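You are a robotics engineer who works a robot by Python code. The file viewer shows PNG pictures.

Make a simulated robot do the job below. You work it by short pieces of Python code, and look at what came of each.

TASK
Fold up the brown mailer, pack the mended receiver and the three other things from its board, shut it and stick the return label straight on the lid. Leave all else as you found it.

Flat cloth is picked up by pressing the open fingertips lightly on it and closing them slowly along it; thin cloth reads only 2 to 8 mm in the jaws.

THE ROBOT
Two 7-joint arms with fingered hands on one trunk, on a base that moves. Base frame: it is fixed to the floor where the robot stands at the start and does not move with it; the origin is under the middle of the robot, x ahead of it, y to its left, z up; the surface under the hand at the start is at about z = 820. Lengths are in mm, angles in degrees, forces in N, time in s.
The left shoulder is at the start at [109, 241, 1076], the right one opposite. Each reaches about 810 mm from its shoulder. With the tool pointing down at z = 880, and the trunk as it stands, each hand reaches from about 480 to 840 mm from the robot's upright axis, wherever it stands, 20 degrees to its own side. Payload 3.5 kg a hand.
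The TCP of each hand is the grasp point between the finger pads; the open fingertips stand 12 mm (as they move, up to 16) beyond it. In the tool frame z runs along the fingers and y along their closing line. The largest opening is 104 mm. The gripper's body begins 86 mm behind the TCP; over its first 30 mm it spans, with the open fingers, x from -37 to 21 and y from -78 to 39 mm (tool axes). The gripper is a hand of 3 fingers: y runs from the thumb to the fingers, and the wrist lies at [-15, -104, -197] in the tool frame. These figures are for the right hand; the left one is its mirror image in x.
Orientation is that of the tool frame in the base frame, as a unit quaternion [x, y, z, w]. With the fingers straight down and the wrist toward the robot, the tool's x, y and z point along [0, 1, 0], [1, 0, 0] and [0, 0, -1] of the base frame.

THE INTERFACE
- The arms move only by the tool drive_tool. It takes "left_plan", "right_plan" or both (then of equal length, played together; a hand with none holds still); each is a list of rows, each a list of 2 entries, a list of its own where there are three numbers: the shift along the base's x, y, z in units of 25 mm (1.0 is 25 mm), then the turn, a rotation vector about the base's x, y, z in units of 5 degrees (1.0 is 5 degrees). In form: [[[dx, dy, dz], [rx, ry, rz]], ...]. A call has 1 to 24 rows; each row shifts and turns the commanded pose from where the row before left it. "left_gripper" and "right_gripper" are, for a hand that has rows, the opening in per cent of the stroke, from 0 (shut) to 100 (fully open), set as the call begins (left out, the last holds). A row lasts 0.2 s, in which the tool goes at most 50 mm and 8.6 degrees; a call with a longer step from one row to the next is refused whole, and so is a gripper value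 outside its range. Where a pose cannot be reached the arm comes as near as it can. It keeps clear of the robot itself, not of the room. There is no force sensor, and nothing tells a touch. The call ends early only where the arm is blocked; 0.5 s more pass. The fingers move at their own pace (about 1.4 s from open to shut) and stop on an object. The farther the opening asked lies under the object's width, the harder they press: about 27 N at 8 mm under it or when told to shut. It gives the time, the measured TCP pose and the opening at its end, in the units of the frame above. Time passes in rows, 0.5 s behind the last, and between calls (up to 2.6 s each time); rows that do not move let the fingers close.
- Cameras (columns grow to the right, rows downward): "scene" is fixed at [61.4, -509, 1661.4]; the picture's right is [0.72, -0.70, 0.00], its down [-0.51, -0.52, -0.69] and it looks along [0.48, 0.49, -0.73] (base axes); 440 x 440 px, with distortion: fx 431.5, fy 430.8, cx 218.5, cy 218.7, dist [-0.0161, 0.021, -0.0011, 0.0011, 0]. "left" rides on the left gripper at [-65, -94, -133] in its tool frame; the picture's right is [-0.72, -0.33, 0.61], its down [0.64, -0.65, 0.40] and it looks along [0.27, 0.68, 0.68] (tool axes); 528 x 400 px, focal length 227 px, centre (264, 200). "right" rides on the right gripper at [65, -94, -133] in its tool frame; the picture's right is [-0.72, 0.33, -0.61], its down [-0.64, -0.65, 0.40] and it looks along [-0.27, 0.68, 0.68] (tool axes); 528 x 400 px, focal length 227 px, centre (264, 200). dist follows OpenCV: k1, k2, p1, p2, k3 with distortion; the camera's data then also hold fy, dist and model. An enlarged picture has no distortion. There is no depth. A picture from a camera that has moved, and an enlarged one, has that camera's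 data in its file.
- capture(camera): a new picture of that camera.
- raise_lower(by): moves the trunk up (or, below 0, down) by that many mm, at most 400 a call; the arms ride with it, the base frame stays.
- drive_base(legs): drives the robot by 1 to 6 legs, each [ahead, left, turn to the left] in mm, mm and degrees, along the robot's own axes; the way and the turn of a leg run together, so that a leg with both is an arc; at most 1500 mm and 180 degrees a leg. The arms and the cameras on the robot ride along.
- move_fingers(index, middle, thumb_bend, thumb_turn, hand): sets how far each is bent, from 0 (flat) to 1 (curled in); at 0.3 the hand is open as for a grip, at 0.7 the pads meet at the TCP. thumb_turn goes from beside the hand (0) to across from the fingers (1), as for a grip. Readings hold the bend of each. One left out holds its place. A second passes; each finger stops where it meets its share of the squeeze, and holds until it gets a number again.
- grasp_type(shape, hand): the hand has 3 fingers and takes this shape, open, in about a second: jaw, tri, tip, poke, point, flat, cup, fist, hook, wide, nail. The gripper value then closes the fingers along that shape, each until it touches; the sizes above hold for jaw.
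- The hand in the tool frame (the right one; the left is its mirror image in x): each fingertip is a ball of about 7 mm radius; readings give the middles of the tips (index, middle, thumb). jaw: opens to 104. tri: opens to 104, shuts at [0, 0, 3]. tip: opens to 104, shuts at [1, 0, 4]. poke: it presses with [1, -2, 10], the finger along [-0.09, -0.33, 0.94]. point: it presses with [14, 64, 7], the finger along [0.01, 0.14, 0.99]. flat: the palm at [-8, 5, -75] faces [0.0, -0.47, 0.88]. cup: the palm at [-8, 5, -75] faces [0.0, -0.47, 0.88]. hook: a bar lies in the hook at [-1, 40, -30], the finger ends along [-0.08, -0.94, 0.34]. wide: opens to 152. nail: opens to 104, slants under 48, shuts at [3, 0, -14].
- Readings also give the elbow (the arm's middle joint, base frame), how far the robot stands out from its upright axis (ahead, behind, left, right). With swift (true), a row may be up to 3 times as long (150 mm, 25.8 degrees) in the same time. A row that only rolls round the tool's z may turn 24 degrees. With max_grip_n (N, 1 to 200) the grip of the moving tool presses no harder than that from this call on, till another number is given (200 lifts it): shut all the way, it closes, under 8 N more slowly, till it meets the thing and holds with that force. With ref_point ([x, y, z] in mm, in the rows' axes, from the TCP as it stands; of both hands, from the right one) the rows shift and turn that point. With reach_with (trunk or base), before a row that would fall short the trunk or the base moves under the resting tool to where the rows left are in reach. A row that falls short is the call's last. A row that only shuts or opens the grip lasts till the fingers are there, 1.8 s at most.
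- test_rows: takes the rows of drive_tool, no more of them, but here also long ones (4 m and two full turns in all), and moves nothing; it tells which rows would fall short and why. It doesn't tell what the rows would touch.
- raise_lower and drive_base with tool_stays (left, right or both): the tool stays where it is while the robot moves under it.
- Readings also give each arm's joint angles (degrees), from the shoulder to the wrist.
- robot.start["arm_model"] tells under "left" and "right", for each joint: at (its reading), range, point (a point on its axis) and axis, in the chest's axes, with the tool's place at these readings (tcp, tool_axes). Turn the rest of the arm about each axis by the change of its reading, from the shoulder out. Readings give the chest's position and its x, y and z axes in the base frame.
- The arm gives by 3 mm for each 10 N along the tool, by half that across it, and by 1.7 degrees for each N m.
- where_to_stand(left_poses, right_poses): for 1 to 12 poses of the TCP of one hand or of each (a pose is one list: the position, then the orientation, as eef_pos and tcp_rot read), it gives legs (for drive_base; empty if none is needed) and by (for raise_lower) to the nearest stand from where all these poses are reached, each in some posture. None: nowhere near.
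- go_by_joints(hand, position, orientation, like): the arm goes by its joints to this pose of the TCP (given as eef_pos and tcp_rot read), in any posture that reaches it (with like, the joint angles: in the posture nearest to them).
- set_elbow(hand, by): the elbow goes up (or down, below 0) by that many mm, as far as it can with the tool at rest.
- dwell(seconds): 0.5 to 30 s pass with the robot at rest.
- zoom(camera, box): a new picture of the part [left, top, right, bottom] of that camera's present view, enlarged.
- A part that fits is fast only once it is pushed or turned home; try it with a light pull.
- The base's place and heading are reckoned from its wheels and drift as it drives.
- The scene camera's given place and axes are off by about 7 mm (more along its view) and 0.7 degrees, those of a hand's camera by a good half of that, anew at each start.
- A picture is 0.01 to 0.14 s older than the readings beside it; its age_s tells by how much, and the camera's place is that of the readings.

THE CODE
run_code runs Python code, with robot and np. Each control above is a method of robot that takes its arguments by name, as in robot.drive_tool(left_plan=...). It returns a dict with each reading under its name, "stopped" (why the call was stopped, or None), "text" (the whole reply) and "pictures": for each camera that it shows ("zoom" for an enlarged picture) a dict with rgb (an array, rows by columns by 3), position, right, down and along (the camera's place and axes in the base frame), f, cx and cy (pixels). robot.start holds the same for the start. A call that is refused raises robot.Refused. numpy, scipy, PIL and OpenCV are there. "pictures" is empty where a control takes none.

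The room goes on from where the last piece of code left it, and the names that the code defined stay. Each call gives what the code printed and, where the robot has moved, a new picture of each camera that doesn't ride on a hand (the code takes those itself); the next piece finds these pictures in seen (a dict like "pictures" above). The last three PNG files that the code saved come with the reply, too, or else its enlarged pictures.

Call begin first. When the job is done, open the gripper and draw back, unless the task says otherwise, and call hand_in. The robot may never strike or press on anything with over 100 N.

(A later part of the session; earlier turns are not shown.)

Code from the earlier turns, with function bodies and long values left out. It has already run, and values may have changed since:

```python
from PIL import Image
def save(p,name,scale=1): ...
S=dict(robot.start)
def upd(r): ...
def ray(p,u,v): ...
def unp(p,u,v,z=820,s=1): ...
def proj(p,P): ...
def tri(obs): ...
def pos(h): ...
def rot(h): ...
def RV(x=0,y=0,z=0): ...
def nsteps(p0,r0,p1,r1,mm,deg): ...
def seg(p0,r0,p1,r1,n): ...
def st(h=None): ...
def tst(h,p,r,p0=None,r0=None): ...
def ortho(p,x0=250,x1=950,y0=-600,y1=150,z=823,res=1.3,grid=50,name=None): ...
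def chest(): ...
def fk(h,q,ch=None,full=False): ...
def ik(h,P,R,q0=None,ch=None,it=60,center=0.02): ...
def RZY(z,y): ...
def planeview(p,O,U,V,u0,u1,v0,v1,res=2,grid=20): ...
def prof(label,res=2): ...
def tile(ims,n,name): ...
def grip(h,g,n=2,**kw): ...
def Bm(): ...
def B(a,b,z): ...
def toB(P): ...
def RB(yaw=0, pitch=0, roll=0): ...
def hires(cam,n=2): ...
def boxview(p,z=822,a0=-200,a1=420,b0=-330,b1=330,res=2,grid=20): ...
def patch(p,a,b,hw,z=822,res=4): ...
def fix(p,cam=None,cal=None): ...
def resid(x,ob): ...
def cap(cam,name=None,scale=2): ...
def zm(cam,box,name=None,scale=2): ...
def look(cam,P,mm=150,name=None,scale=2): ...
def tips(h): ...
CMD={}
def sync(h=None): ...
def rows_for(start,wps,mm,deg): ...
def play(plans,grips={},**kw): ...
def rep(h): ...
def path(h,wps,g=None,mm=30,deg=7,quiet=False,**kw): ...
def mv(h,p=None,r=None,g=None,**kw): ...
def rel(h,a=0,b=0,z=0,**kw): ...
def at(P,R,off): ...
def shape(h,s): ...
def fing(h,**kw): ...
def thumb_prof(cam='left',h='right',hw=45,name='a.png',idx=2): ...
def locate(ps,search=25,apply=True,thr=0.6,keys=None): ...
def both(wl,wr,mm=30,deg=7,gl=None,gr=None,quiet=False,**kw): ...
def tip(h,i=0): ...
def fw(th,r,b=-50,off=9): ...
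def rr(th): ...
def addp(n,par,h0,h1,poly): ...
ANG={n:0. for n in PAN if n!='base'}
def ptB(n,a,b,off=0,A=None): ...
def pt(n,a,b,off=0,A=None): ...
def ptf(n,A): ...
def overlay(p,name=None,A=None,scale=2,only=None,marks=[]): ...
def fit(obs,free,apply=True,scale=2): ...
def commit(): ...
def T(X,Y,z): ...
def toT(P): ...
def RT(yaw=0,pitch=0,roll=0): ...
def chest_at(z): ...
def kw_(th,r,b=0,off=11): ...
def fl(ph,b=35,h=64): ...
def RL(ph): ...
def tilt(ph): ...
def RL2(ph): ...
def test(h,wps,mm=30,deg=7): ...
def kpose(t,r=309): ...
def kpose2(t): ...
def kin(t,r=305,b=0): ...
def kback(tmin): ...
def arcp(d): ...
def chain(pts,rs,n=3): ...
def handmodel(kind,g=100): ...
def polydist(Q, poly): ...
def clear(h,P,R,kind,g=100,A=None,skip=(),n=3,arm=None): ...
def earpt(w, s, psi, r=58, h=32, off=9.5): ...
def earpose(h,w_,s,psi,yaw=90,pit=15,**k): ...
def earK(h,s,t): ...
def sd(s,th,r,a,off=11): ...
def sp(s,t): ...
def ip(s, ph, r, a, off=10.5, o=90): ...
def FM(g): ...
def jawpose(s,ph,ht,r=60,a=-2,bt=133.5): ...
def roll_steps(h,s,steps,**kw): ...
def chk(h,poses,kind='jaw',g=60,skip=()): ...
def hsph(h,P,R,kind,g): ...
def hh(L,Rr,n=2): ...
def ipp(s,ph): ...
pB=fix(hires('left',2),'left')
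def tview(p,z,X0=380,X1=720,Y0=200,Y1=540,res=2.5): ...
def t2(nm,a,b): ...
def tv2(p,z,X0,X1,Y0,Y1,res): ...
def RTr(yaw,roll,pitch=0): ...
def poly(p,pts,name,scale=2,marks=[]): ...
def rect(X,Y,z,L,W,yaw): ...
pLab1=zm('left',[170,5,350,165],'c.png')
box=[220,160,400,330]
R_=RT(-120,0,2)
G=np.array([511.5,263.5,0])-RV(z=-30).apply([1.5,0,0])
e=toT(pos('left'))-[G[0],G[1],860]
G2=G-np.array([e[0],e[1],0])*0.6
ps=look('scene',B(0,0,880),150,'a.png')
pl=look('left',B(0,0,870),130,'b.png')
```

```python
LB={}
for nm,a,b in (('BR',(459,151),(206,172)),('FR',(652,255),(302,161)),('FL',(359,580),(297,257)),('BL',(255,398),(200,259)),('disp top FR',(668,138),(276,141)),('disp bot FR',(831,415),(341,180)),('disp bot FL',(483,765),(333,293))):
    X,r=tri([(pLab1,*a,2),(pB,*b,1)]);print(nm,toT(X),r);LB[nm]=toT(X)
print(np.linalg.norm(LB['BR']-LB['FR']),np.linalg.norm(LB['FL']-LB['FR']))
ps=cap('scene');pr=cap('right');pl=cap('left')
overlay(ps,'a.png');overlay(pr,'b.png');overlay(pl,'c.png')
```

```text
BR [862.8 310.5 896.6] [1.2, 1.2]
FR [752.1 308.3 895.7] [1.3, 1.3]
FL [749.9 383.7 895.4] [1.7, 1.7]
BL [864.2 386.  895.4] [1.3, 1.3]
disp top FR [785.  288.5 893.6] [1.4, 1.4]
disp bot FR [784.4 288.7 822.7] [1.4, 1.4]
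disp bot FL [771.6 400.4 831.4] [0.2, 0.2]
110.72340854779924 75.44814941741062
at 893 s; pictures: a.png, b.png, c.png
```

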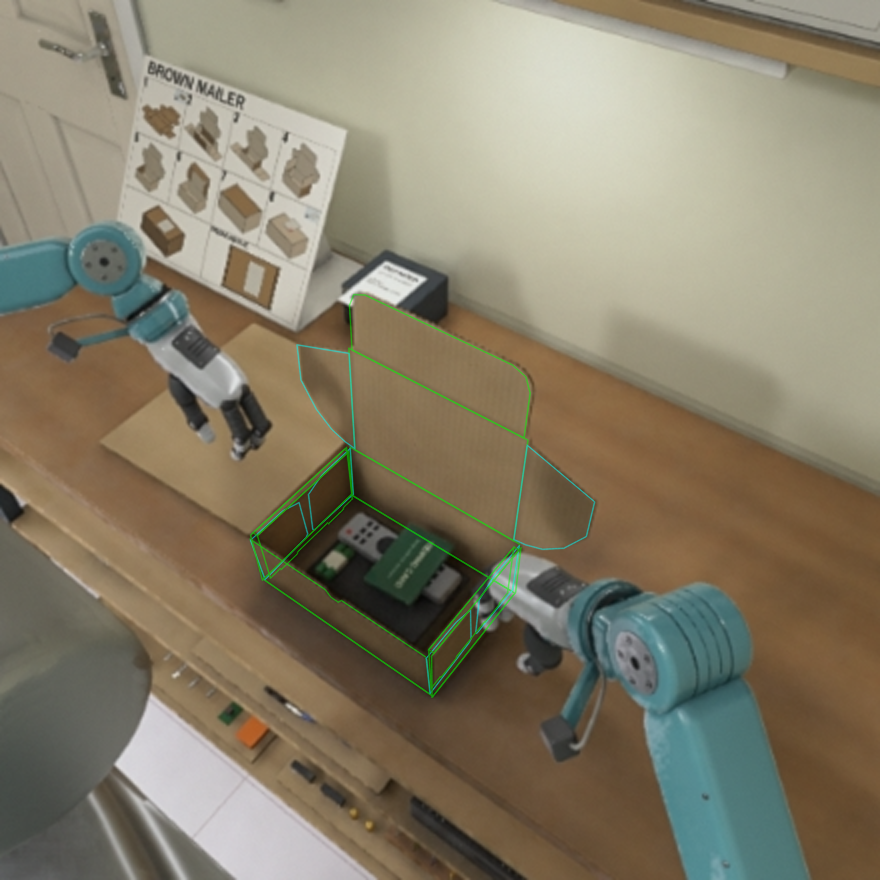

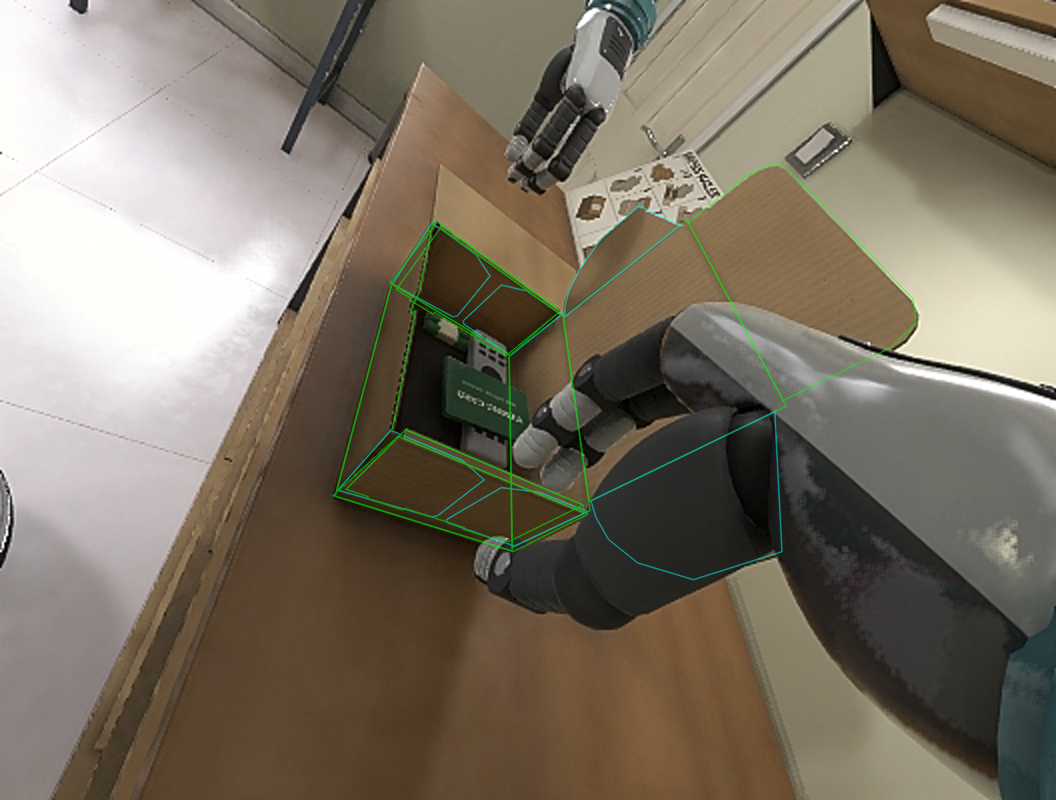

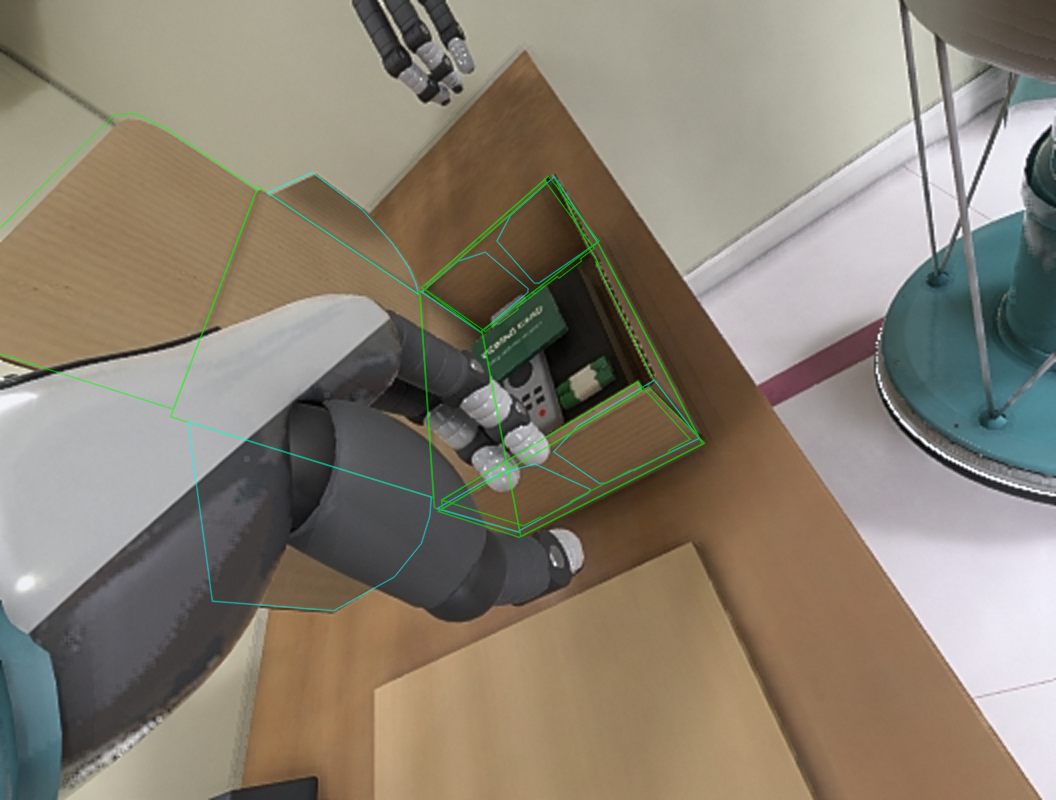

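```python
o,d=ray(pr,421,168.5);oT=toT(o);dT=toT(o+d)-oT;w=oT+dT*(920-oT[0])/dT[0];print('shelf at wall',w)
o,d=ray(pr,404,121);oT=toT(o);dT=toT(o+d)-oT;print('shelf front',oT+dT*(w[1]-oT[1])/dT[1])
PT={'left':np.array([-13.,61,2]),'right':np.array([13.,61,2])}
def ev(h,P,R_,kind,A,q0=None,ch=None,g=0,skip=(),n=3):
    q,e,er,m,pts=ik(h,P,R_,q0,ch)
    return q,'e %.0f m %.0f elb %s | '%(e,m,np.round(pts[3]).astype(int).tolist())+clear(h,P,R_,kind,g,A=A,skip=skip,n=n,arm=pts)
def AA(**k): return {**ANG,**k}
for zc in (1130,1200):
  ch=chest_at(zc);print('chest',zc)
  for yaw,pit in ((-45,75),(-50,60),(-40,85),(-60,70)):
    P,R_=at(pt('lid',277,90,8.5,AA(lid=5)),RB(yaw,pit),PT['left'])
    print(' L',yaw,pit,ev('left',P,R_,'point',AA(lid=5,tuck=112),ch=ch,n=4)[1])
  for yaw,pit in ((90,15),(90,40),(70,40),(70,25),(80,55)):
    q=None
    for t in (0,55,112):
        A=AA(lid=5,tuck=t);P,R_=at(pt('tuck',384,-75,-9,A),RB(yaw,pit),PT['right'])
        q,s=ev('right',P,R_,'point',A,q,ch);print(' R',yaw,pit,t,s)
```

```text
shelf at wall [ 920.   243.7 1102.1]
shelf front [ 727.5  243.7 1134.3]
chest 1130
 L -45 75 e 0 m 38 elb [15, 152, 856] | arm-table -16 index-lid 2 index-dL 12 middle-dL 13
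 L -50 60 e 0 m 37 elb [14, 251, 927] | index-lid 2 middle-dL 11 index-dL 11 index-tuck 15
 L -40 85 e 0 m 30 elb [25, 82, 837] | arm-table -35 wrist-table 1 index-lid 2 cam-oL 3
 L -60 70 e 0 m 35 elb [56, 186, 888] | middle-dL 1 index-lid 2 index-dL 9 arm-table 16
 R 90 15 0 e 0 m 20 elb [324, -432, 1164] | index-tuck -1 thumb-tuck 5 middle-tuck 27
 R 90 15 55 e 0 m 27 elb [321, -499, 1113] | index-tuck -1 thumb-tuck 16 middle-tuck 31
 R 90 15 112 e 0 m 33 elb [311, -523, 1076] | index-tuck -1 middle-tuck 11 thumb-tuck 18
 R 90 40 0 e 0 m 29 elb [321, -460, 1072] | index-tuck -1 thumb-tuck 2 middle-tuck 25
 R 90 40 55 e 0 m 34 elb [299, -501, 1014] | index-tuck -1 thumb-tuck 5 middle-tuck 18
 R 90 40 112 e 0 m 37 elb [278, -512, 977] | index-tuck -1 middle-tuck 4 thumb-tuck 7
 R 70 40 0 e 0 m 48 elb [293, -518, 1009] | index-tuck -7 thumb-tuck 3 middle-tuck 15
 R 70 40 55 e 0 m 41 elb [266, -551, 980] | index-tuck -1 thumb-tuck 3 middle-tuck 15
 R 70 40 112 e 0 m 38 elb [237, -562, 947] | index-tuck -1 middle-tuck 12 thumb-tuck 13
 R 70 25 0 e 0 m 40 elb [312, -514, 1070] | index-tuck -5 thumb-tuck 4 middle-tuck 18
 R 70 25 55 e 0 m 45 elb [293, -556, 1047] | index-tuck -1 thumb-tuck 8 middle-tuck 21
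 R 70 25 112 e 0 m 40 elb [273, -575, 1015] | index-tuck -1 middle-tuck 16 thumb-tuck 19
 R 80 55 0 e 0 m 39 elb [288, -477, 983] | index-tuck -5 thumb-tuck -1 middle-tuck 18
 R 80 55 55 e 0 m 42 elb [255, -500, 939] | index-tuck -1 thumb-tuck 1 middle-tuck 10
 R 80 55 112 e 0 m 41 elb [225, -501, 908] | index-tuck -1 thumb-tuck 5 middle-tuck 8
chest 1200
 L -45 75 e 0 m 36 elb [16, 111, 921] | index-lid 2 index-dL 12 middle-dL 13 index-tuck 21
 L -50 60 e 0 m 37 elb [7, 201, 962] | index-lid 2 middle-dL 11 index-dL 11 index-tuck 15
 L -40 85 e 0 m 25 elb [33, 62, 916] | arm-table 1 wrist-table 1 index-lid 2 cam-oL 3
 L -60 70 e 0 m 34 elb [60, 155, 958] | middle-dL 1 index-lid 2 index-dL 9 palm-dL 17
 R 90 15 0 e 0 m 22 elb [301, -417, 1213] | index-tuck -1 thumb-tuck 5 middle-tuck 27
 R 90 15 55 e 0 m 29 elb [295, -493, 1147] | index-tuck -1 thumb-tuck 16 middle-tuck 31
 R 90 15 112 e 0 m 35 elb [284, -512, 1112] | index-tuck -1 middle-tuck 11 thumb-tuck 18
 R 90 40 0 e 0 m 27 elb [298, -440, 1141] | index-tuck -1 thumb-tuck 2 middle-tuck 25
 R 90 40 55 e 0 m 33 elb [269, -490, 1065] | index-tuck -1 thumb-tuck 5 middle-tuck 18
 R 90 40 112 e 0 m 35 elb [250, -496, 1033] | index-tuck -1 middle-tuck 4 thumb-tuck 7
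 R 70 40 0 e 0 m 46 elb [259, -512, 1053] | index-tuck -7 thumb-tuck 3 middle-tuck 15
 R 70 40 55 e 0 m 48 elb [226, -544, 1021] | index-tuck -1 thumb-tuck 3 middle-tuck 15
 R 70 40 112 e 0 m 48 elb [198, -547, 991] | index-tuck -1 middle-tuck 12 thumb-tuck 13
 R 70 25 0 e 0 m 44 elb [282, -512, 1106] | index-tuck -5 thumb-tuck 4 middle-tuck 18
 R 70 25 55 e 0 m 48 elb [258, -553, 1079] | index-tuck -1 thumb-tuck 8 middle-tuck 21
 R 70 25 112 e 0 m 46 elb [236, -566, 1049] | index-tuck -1 middle-tuck 16 thumb-tuck 19
 R 80 55 0 e 0 m 36 elb [262, -465, 1046] | index-tuck -5 thumb-tuck -1 middle-tuck 18
 R 80 55 55 e 0 m 39 elb [222, -488, 995] | index-tuck -1 thumb-tuck 1 middle-tuck 10
 R 80 55 112 e 0 m 38 elb [198, -485, 971] | index-tuck -1 thumb-tuck 5 middle-tuck 8
at 893 s; pictures: none, as the robot has not moved
```

```python
def line2(obs):
    A=[];b=[]
    for p,u,v in obs:
        o,d=ray(p,(u+.5)/2-.5,(v+.5)/2-.5);oT=toT(o);dT=toT(o+d)-oT
        n=np.array([dT[2],-dT[0]]);n/=np.linalg.norm(n);A.append(n);b.append(n@oT[[0,2]])
    x=np.linalg.lstsq(np.array(A),np.array(b),rcond=None)[0];return x,np.array(A)@x-b
print('front top',line2([(ps,680,0),(ps,878,55),(pr,810,243),(pr,1054,310)]))
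print('front bottom',line2([(ps,700,33),(ps,878,86),(pr,822,265),(pr,1054,340)]))
z1=zm('scene',[220,0,440,120],'a.png');z2=zm('right',[380,20,528,200],'b.png')
```

```text
front top (array([1097.9, 1246.9]), array([ 19.4,  13.1, -95.1,  66.6]))
front bottom (array([1081.4, 1225.8]), array([ 16.1,   9.5, -82.7,  60.2]))
at 893 s; pictures: a.png, b.png
```

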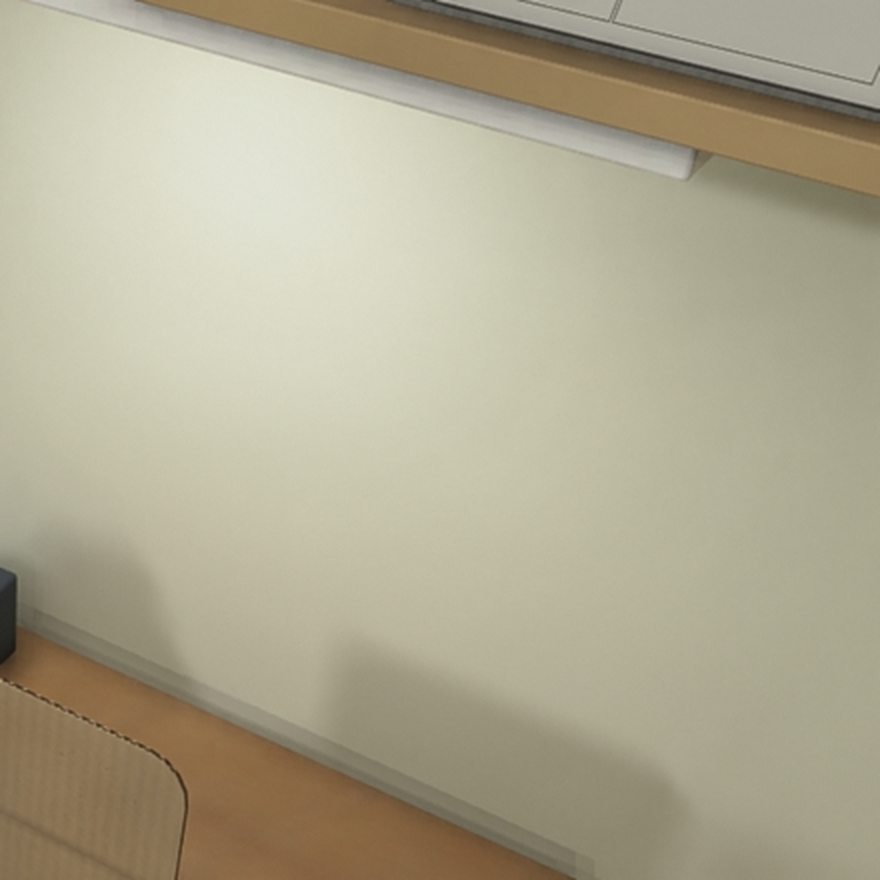

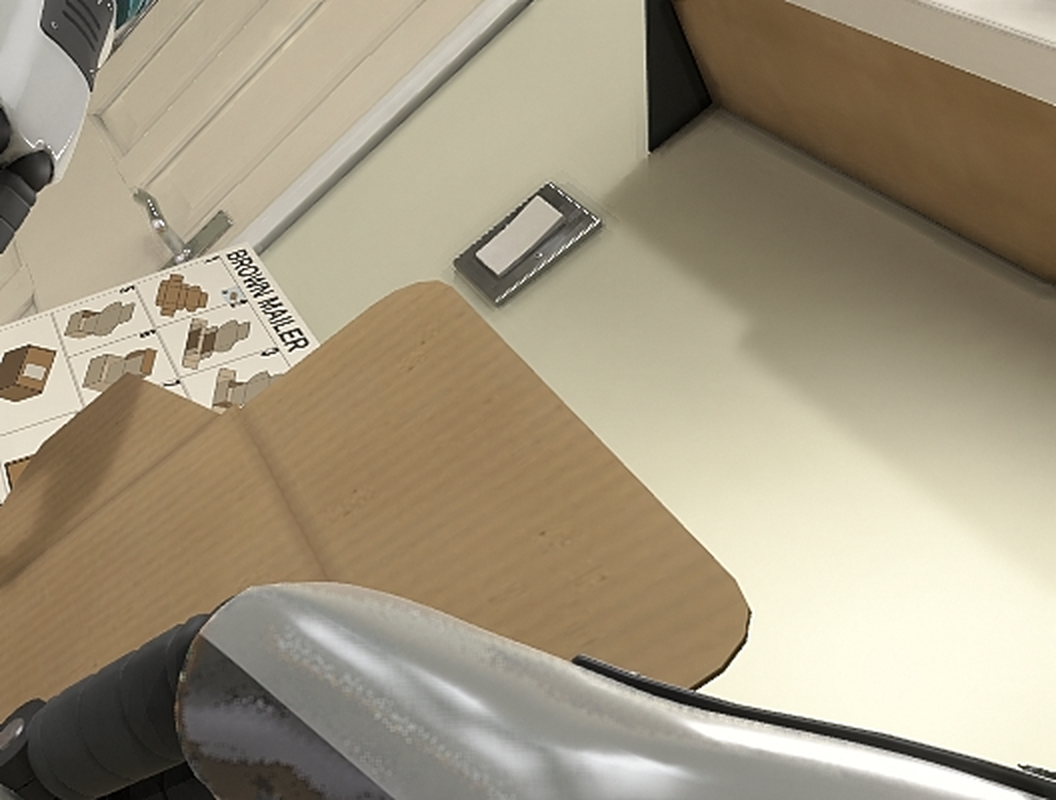

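```python
def hitT(p,u,v,axis,val):
    o,d=ray(p,(u+.5)/2-.5,(v+.5)/2-.5);oT=toT(o);dT=toT(o+d)-oT;return oT+dT*(val-oT[axis])/dT[axis]
w=hitT(z2,720,108,0,920);print(w,hitT(z2,1054,283,0,920))
print(hitT(z1,712,152,2,w[2]),hitT(z1,878,196,2,w[2]),hitT(z1,140,2,2,w[2]))
```

```text
[ 920.   612.3 1373.1] [ 920.   308.3 1375.5]
[ 750.3 -148.1 1373.1] [ 750.1 -212.7 1373.1] [ 749.3  119.  1373.1]
at 893 s; pictures: none, as the robot has not moved
```

```python
r=upd(robot.raise_lower(by=55,tool_stays='both'));print(r['stopped'],S['chest position']);sync('left');sync('right')
shape('left','point');shape('right','point');upd(robot.dwell(seconds=2));print(S['left_fingertips'],S['right_fingertips']);sync('left');sync('right')
RL=RB(-50,60);A0=AA(K=90,lid=2)
PL=at(pt('lid',277,90,8.5,A0),RL,tip('left',0))[0]
wl=[(B(-60,175,990),RB(-60,35)),(PL+Bm().apply([-45,10,0]),RL),(PL,RL)]
for P,R_ in wl: print(toB(P),ev('left',P,R_,'point',ANG)[1])
RR=RB(87,20)
def tk(t,A=A0,d=62,off=-9): return at(pt('tuck',322+d,-70,off,{**A,'tuck':t}),RR,tip('right',0))
P0=tk(0,ANG,off=-22)[0]
wr=[(B(-40,-200,1120),RB(80,15)),(P0+Bm().apply([-60,-20,70]),RR),(P0+[0,0,60],RR),(P0,RR)]
for P,R_ in wr: print(toB(P),ev('right',P,R_,'point',ANG)[1])
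if test('left',wl) and test('right',wr):
    path('left',wl[:2]);path('left',wl[2:],mm=10)
    path('right',wr[:3]);path('right',wr[3:],mm=15)
ps=look('scene',B(40,0,1030),240);overlay(ps,'a.png')
```

```text
None [-49.5, -212.0, 1180.2]
[[-14.5, 62.0, 0.1], [9.8, -6.7, -57.2], [-18.2, 31.4, -27.7]] [[13.7, 61.8, -0.6], [-9.5, -7.2, -56.8], [17.6, 30.9, -26.7]]
[-60. 175. 990.] e 0 m 12 elb [-55, 330, 1150] | index-sL 102 index-oL 104 index-iL 104
[ 12.8 133.1 967.5] e 0 m 37 elb [-38, 222, 946] | index-lid 57 index-dL 58 middle-dL 66
[ 57.8 123.1 967.5] e 0 m 37 elb [7, 213, 949] | index-lid 12 index-dL 20 middle-dL 21
[ -40. -200. 1120.] e 0 m 32 elb [262, -598, 1115] | index-tuck 132 middle-tuck 135 index-lid 144
[  64.9 -148.5 1175.5] e 0 m 24 elb [309, -478, 1185] | index-tuck 54 middle-tuck 73 thumb-tuck 79
[ 124.9 -128.5 1165.5] e 19 m 17 elb [303, -409, 1232] | index-tuck 35 thumb-tuck 51 middle-tuck 67
[ 124.9 -128.5 1105.5] e 9 m 17 elb [307, -408, 1201] | thumb-tuck 7 index-tuck 11 middle-tuck 34
every row is in reach
right hand would fall short: row 3, 4 (row 3: the arm is stretched; short by 22.0 mm and 0.0 degrees; the last pose is in reach with the trunk moved by -50.0 mm; with reach_with the robot looks for a place from which the rows are in reach)
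at 900 s; pictures: scene, a.png
```

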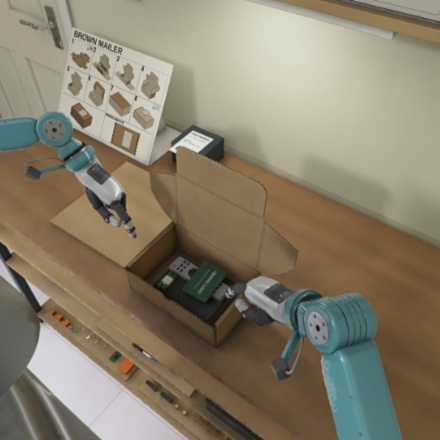

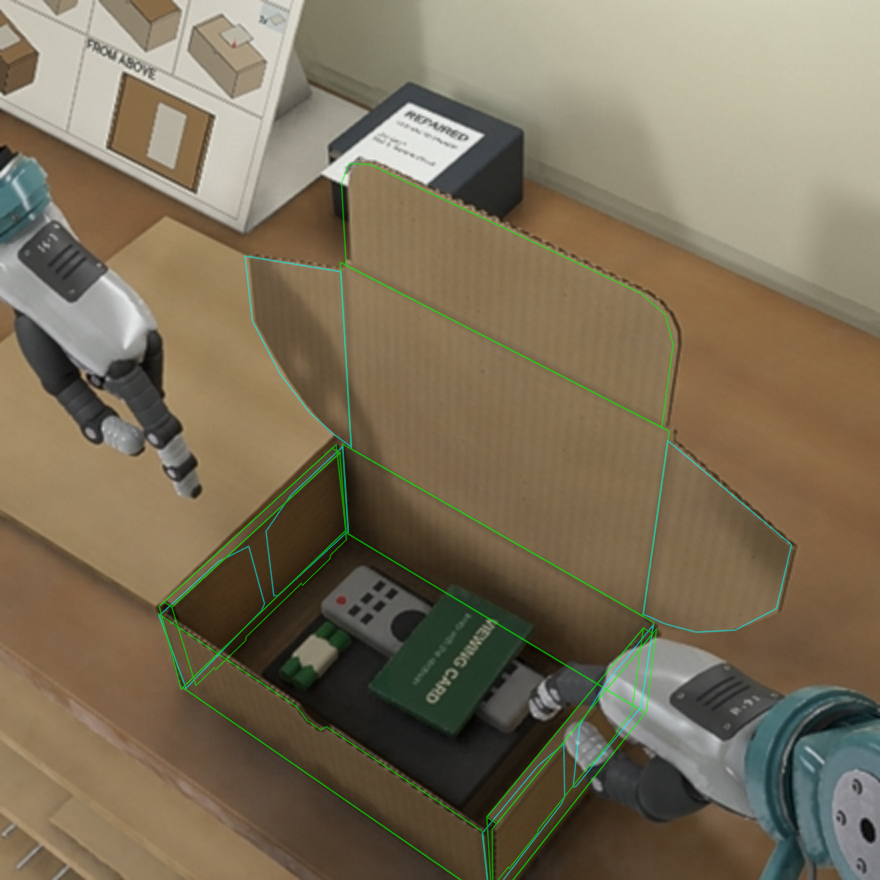

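```python
pl=cap('left','a.png')
for z in (30,100,200):
    print(z,[np.round(toT(unp(pl,u,v,z,2))[:2]).tolist() for u,v in ((876,350),(890,420),(940,470),(1000,492),(900,275))])
print(toT([*S['robot x, y, heading'][:2],0]),S['stands out'])
```

```text
30 [[66.0, -221.0], [134.0, -72.0], [127.0, 50.0], [81.0, 118.0], [-69.0, -355.0]]
100 [[83.0, -186.0], [147.0, -47.0], [140.0, 67.0], [97.0, 131.0], [-43.0, -312.0]]
200 [[107.0, -136.0], [165.0, -10.0], [158.0, 92.0], [120.0, 149.0], [-6.0, -249.0]]
[-80.1   0.3   0. ] [538.0, 240.0, 561.0, 520.0]
at 900 s; pictures: a.png
```

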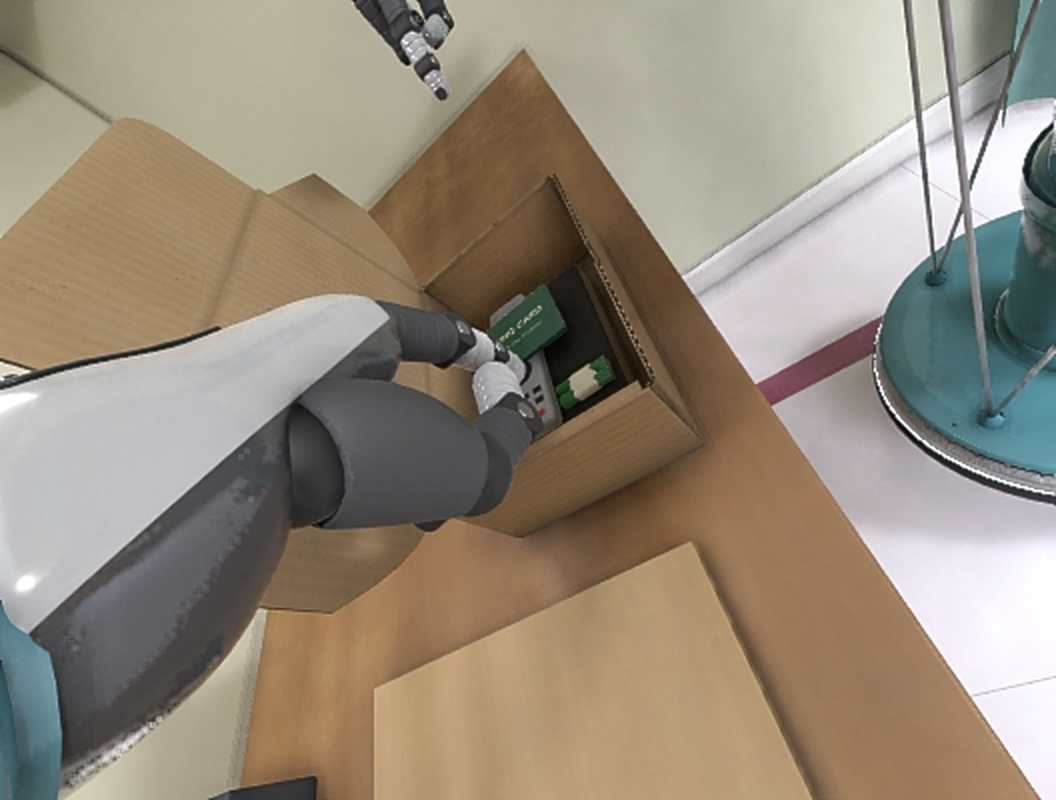

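```python
both([(B(-90,190,1000),RB(-80,15))],[(B(-90,-240,1020),RB(75,15))],quiet=True)
r=upd(robot.drive_base(legs=[[65,45,0]]));print(r['stopped'],S['robot x, y, heading'],toT([*S['robot x, y, heading'][:2],0]));sync('left');sync('right');rep('left');rep('right')
pl=cap('left');pr=cap('right');overlay(pl,'a.png');overlay(pr,'b.png')
```

```text
None [-42.4, -161.0, 8.9] [-8.1 47.8  0. ]
left B [ -23.9  234.6 1000.2] err [0. 0. 0.] rot 0.0 w 0.0 J [100, 77, -95, 110, 133, -55, -62] elb [40, 378, 1180]
right B [ -24.2 -196.1 1020.6] err [0. 0. 0.] rot 0.0 w 96.0 J [49, 54, -25, 117, 100, -75, -29] elb [244, -601, 1052]
at 903 s; pictures: scene, a.png, b.png
```

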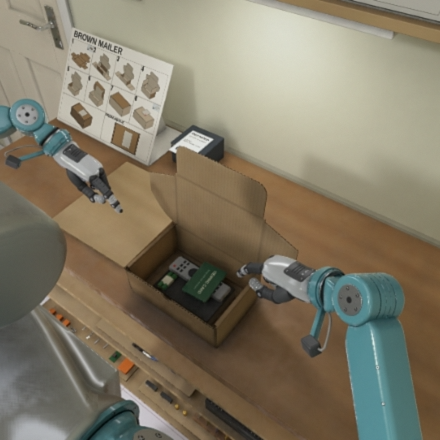

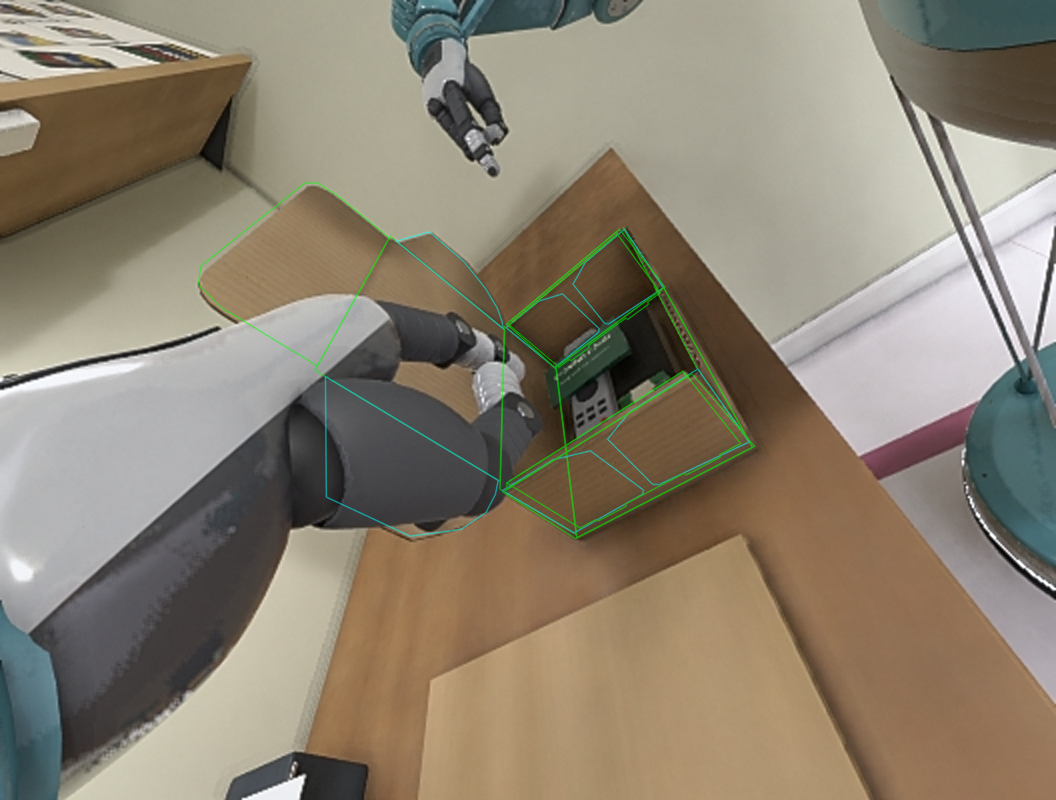

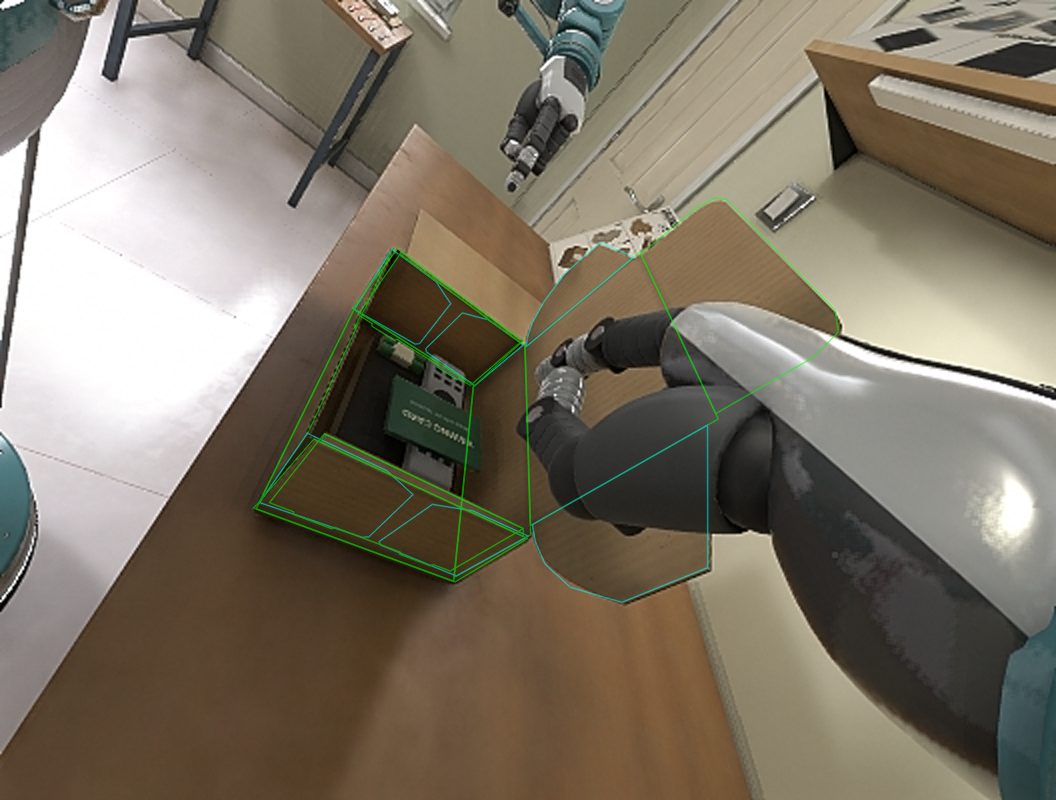

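```python
RL=RB(-55,55)
PL=at(pt('lid',277,90,8.5,A0),RL,tip('left',0))[0]
wl=[(B(5,190,985),RB(-70,35)),(PL+Bm().apply([-35,15,0]),RL),(PL,RL)]
q=None
for P,R_ in wl: q,s=ev('left',P,R_,'point',ANG,q);print(toB(P),s)
print(clear('left',PL,RL,'point',A=AA(K=90,lid=2,tuck=113),n=5))
P0=tk(0,ANG,off=-22)[0]
wr=[(B(-10,-190,1120),RB(80,15)),(P0+Bm().apply([-60,-20,65]),RR),(P0+[0,0,55],RR),(P0,RR)]
q=None
for P,R_ in wr: q,s=ev('right',P,R_,'point',ANG,q);print(toB(P),s)
if test('left',wl) and test('right',wr+[tk(t) for t in (30,60,90,112)]):
    path('left',wl[:2]);path('left',wl[2:],mm=10)
    path('right',wr[:3]);path('right',wr[3:],mm=15)
ps=look('scene',B(40,0,1030),240);overlay(ps,'a.png')
```

```text
[  5. 190. 985.] e 0 m 18 elb [35, 380, 1125] | middle-dL 62 index-dL 70 index-lid 74
[ 23.1 142.5 970.4] e 0 m 29 elb [-5, 311, 976] | index-lid 47 index-dL 47 middle-dL 52
[ 58.1 127.5 970.4] e 0 m 35 elb [30, 277, 947] | index-lid 12 middle-dL 17 index-dL 19
index-lid -0 middle-dL 5 index-dL 9 index-tuck 16 palm-dL 21
[ -10. -190. 1120.] e 0 m 32 elb [291, -581, 1111] | index-tuck 100 middle-tuck 106 index-lid 116
[  64.9 -148.5 1170.5] e 0 m 27 elb [344, -505, 1153] | index-tuck 50 middle-tuck 69 thumb-tuck 75
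[ 124.9 -128.5 1160.5] e 0 m 26 elb [362, -452, 1177] | index-tuck 31 thumb-tuck 47 middle-tuck 63
[ 124.9 -128.5 1105.5] e 0 m 30 elb [357, -464, 1142] | thumb-tuck 7 index-tuck 11 middle-tuck 34
every row is in reach
every row is in reach
left B [ 25.  143.7 969.7] err [ 1.9  1.2 -0.7] rot 0.4 w 0.0 J [22, 62, -34, 115, 165, -17, -108] elb [10, 350, 1030]
left B [ 58.4 127.6 971.1] err [0.3 0.  0.7] rot 0.3 w 0.0 J [30, 56, -38, 109, 153, -18, -96] elb [42, 335, 1016]
right B [ 124.  -125.5 1161.1] err [-0.9  3.   0.6] rot 0.2 w 96.0 J [91, 20, -35, 56, 101, -94, -50] elb [366, -434, 1158]
right B [ 123.2 -128.2 1105.6] err [-1.8  0.3  0.1] rot 0.2 w 96.0 J [83, 23, -35, 62, 99, -91, -52] elb [358, -448, 1122]
at 911 s; pictures: scene, a.png
```

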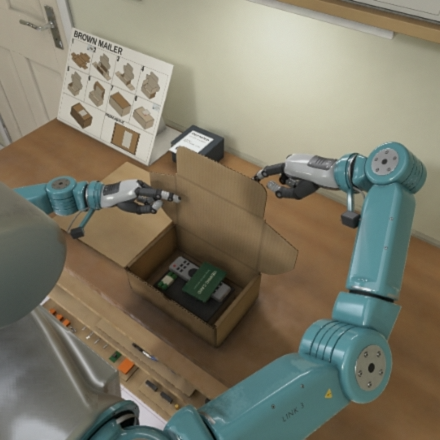

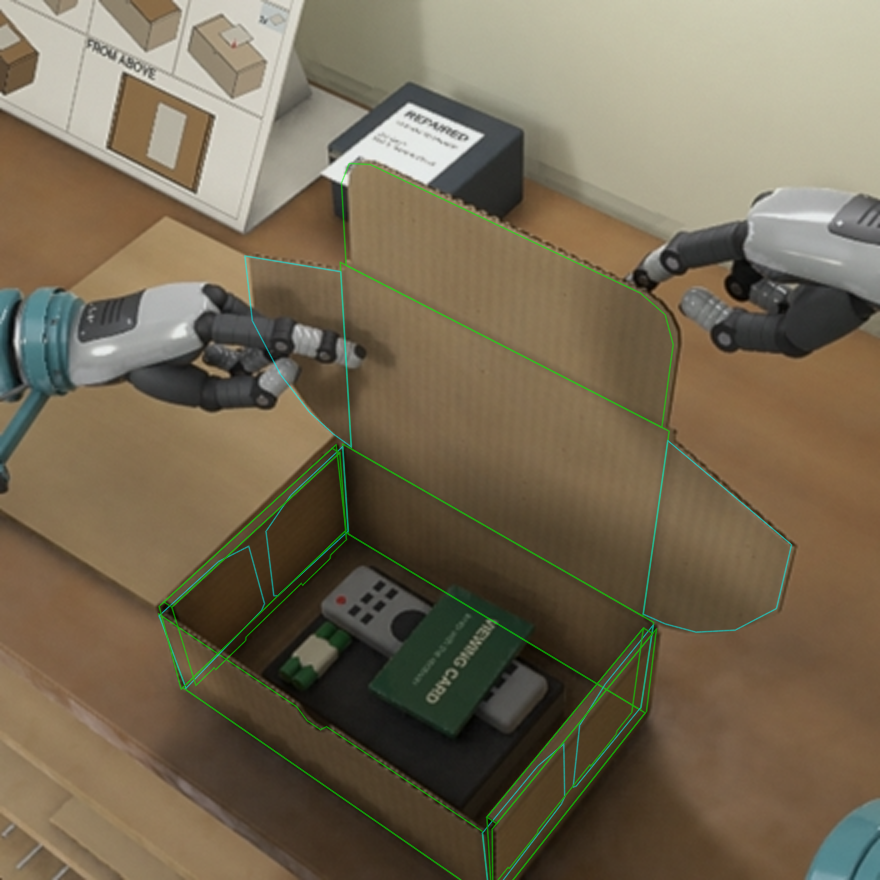

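```python
path('right',[tk(t) for t in (0,8,16,24,32,40,48,56)],mm=10)
ps=look('scene',B(40,0,1000),240);overlay(ps,'a.png',A=AA(K=90,lid=2,tuck=56))
pl=cap('left');overlay(pl,'b.png',A=AA(K=90,lid=2,tuck=56))
```

```text
right B [  34.5 -128.8 1084.8] err [-1.9 -0.2 -0.4] rot 0.3 w 0.1 J [69, 34, -32, 95, 103, -85, -37] elb [320, -511, 1072]
at 913 s; pictures: scene, a.png, b.png
```

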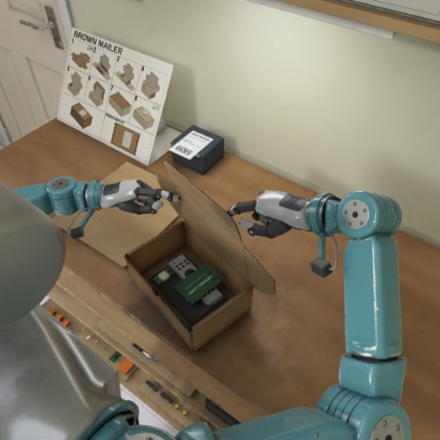

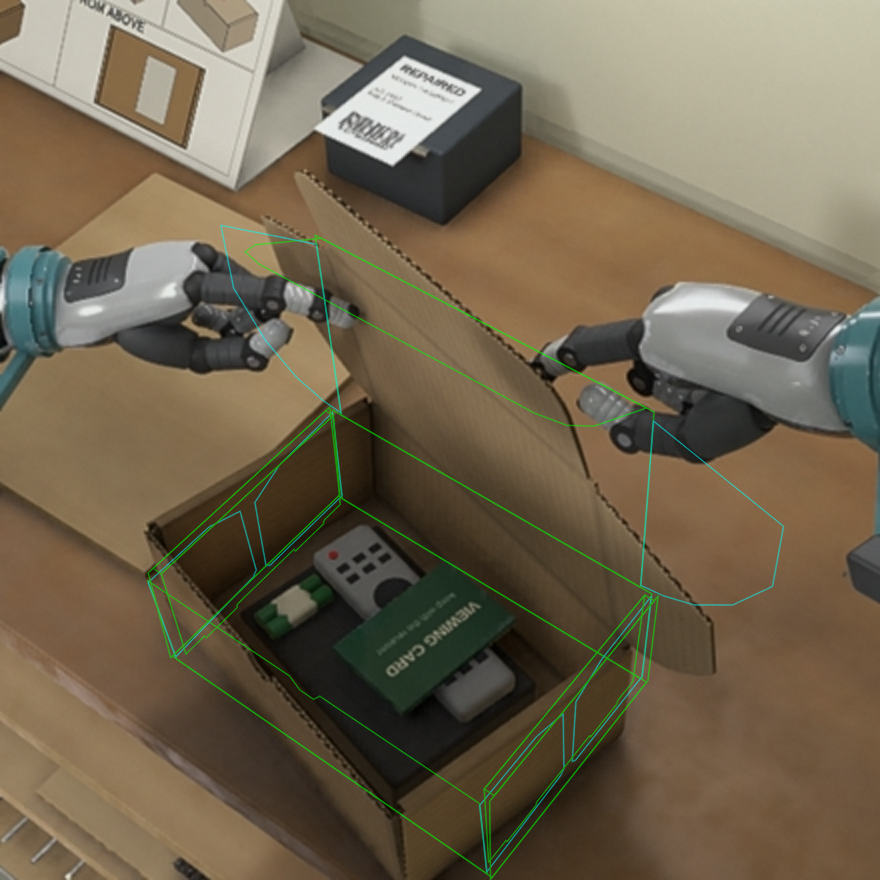

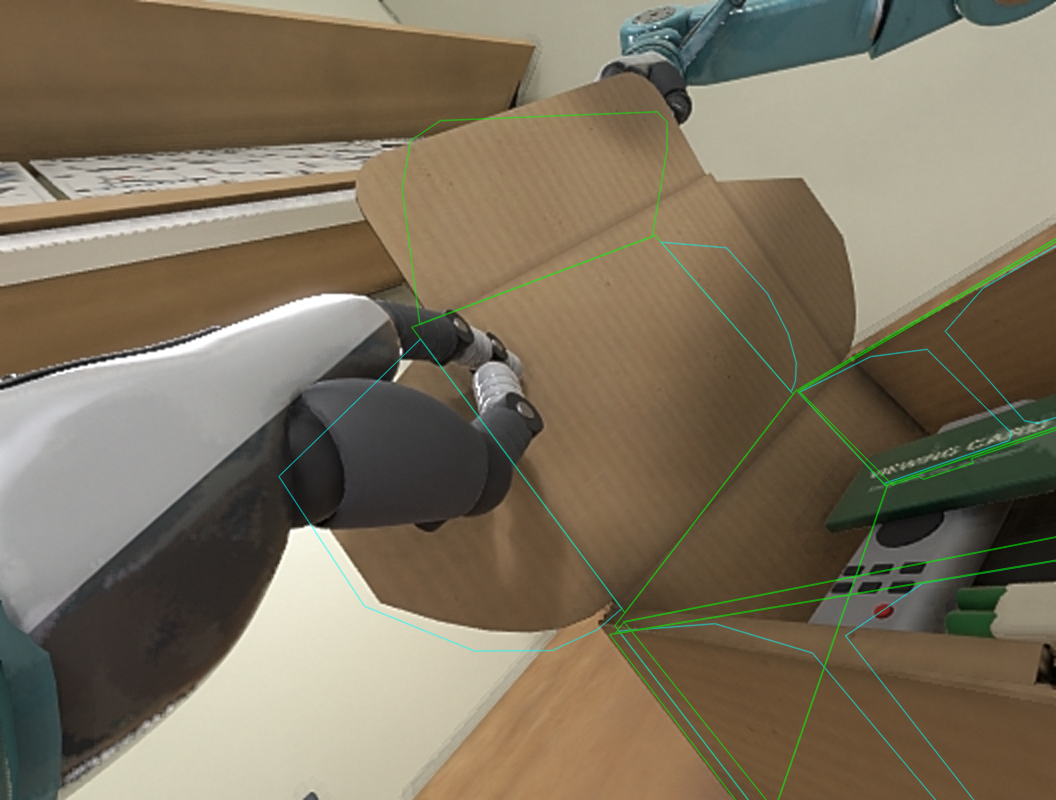

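```python
path('right',[tk(30),(tk(0)[0]+Bm().apply([10,0,0]),RR)],mm=15,quiet=True)
mv('right',CMD['right'][0]+[0,0,65],quiet=True)
path('right',[(B(30,-230,1170),RB(80,15)),(B(-60,-280,1050),RB(75,10))])
path('left',[(PL+Bm().apply([-35,15,0]),RL),(B(-10,215,1000),RB(-75,15))])
ps=look('scene',B(0,0,930),260,'a.png')
pl=cap('left','b.png');pr=cap('right','c.png')
```

```text
right B [ -61.7 -278.7 1050.1] err [-1.7  1.3  0.1] rot 0.0 w 95.9 J [43, 69, -13, 118, 113, -80, -36] elb [195, -650, 1096]
left B [ -10.5  217.6 1000.4] err [-0.5  2.6  0.4] rot 0.3 w 96.3 J [62, 71, -49, 111, 116, -60, -46] elb [56, 374, 1121]
at 921 s; pictures: scene, a.png, b.png, c.png
```

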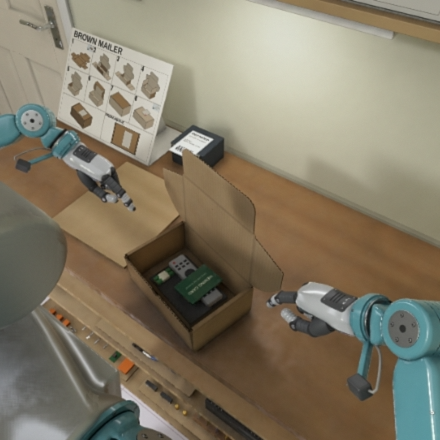

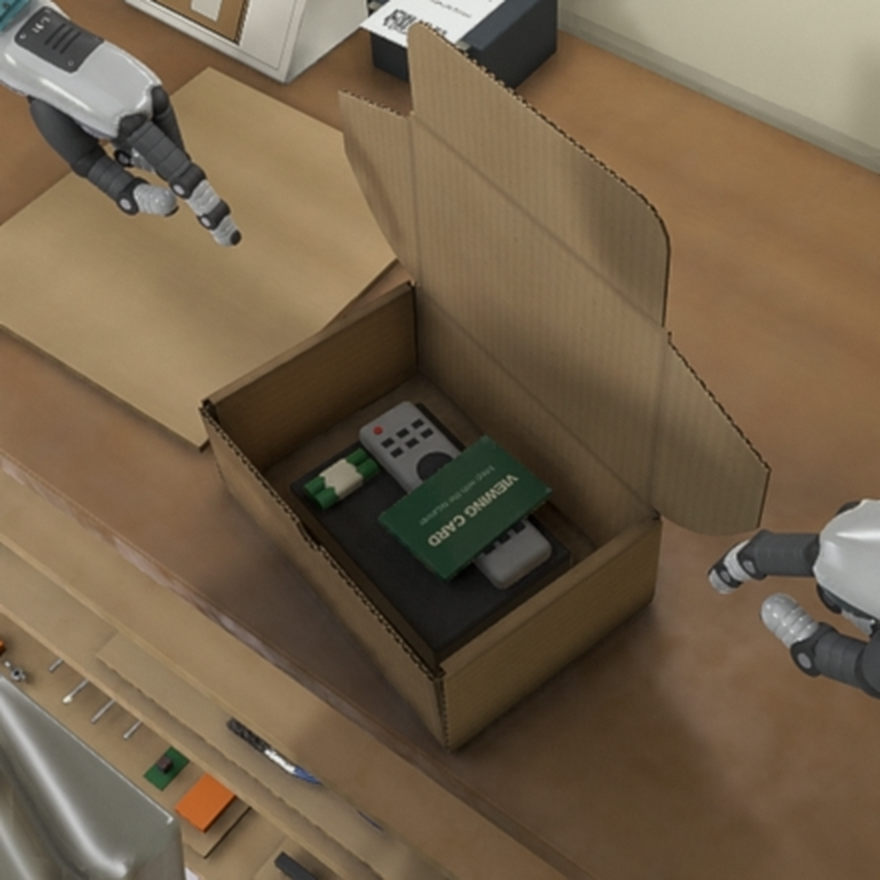

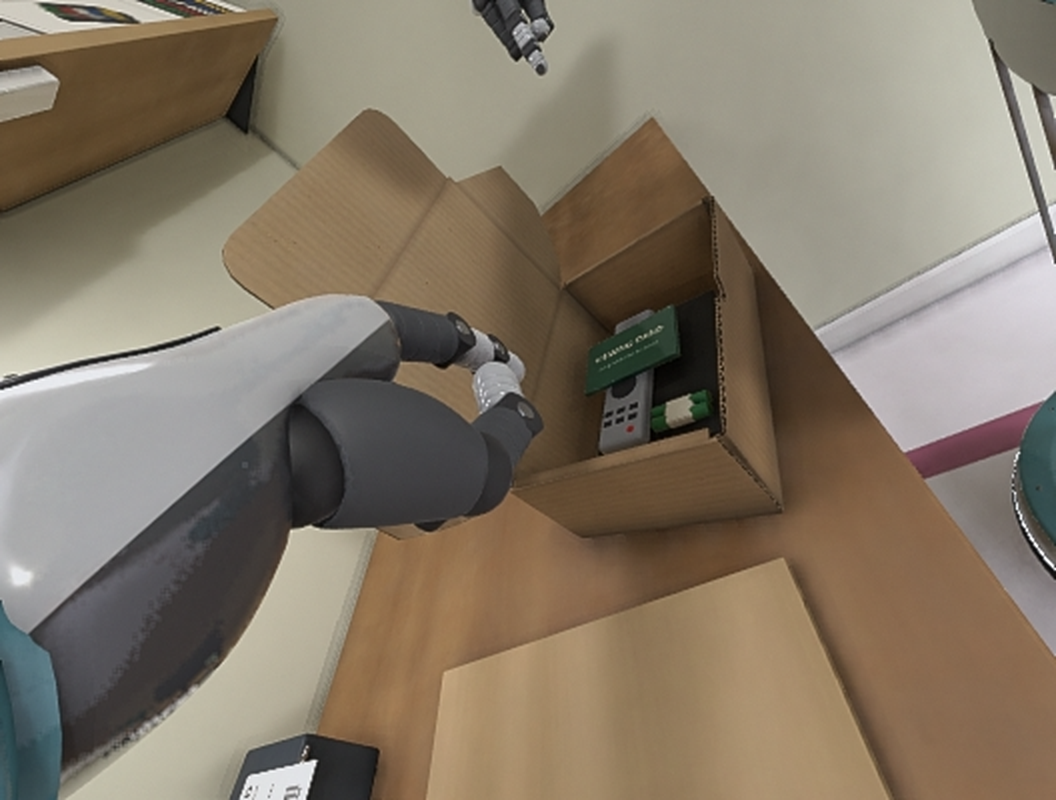

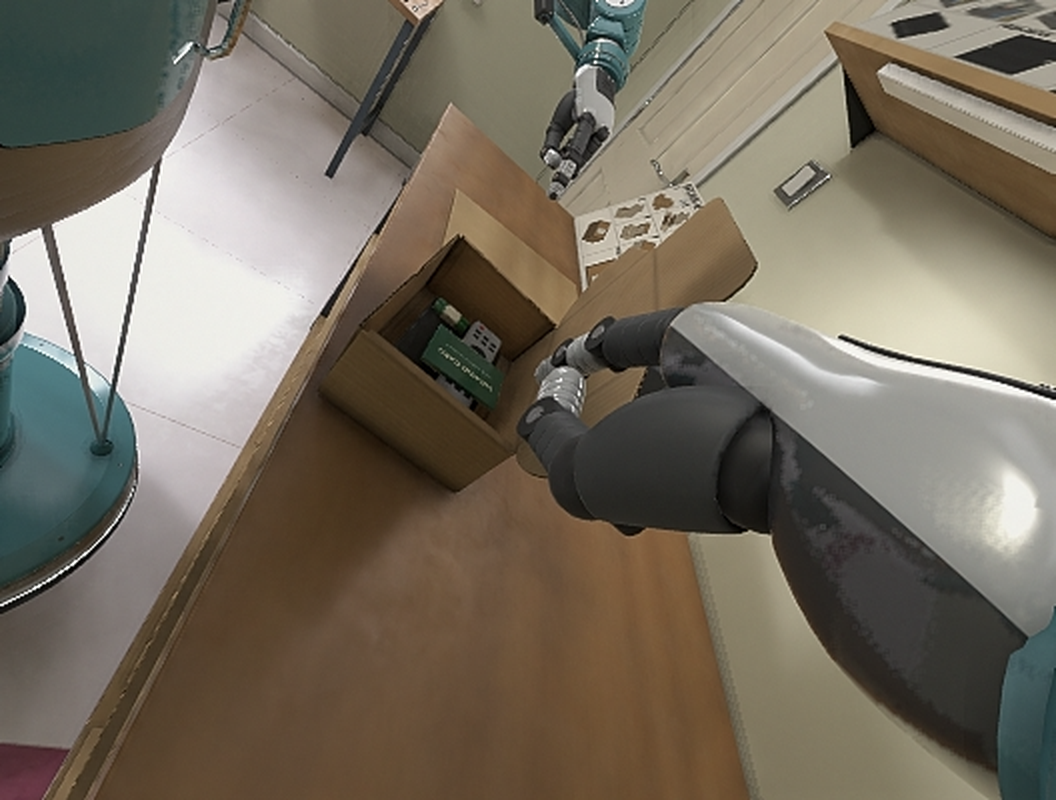

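```python
obs=[(ps,'base',-79,-123,451,750),(ps,'sR',-79,-210.5,446,681),(ps,'sL',-79,210.5,203,403),(ps,'base',79,-123,654,598),
 (pl,'base',-79,123,783,511),(pl,'base',79,123,584,536),(pl,'sL',-79,210.5,718,440),(pl,'sR',-79,-210.5,708,197),(pl,'sL',79,210.5,514,492),
 (pr,'base',-79,-123,321,391),(pr,'base',79,-123,455,492),(pr,'sR',-79,-210.5,362,330),(pr,'sL',-79,210.5,461,235)]
ANG['rz']=-18
fit(obs,['da','db','rz']);commit()
fit([(ps,'dR',287.5,-190.5,769,468),(ps,'dL',287.5,190.5,340,91),(pl,'dR',287.5,-190.5,500,167),(ps,'lid',322,-112,665,327)],['lid'])
overlay(ps,'a.png');overlay(pl,'b.png');overlay(pr,'c.png')
```

```text
{'da': -8.4, 'db': 9.8, 'rz': -13.1} res [0.6 2.3 1.9 3.4 2.8 1.5 3.1 5.4 3.4 4.2 2.1 0.9 2. ]
{'c': array([398. , -70.3]), 'yaw': np.float64(-3.790705554781292), 'z': 0.0} T [441.2  63.4] -13.440705554781292
{'lid': 2.3} res [2.5 5.2 5.2 1.2]
at 921 s; pictures: a.png, b.png, c.png
```

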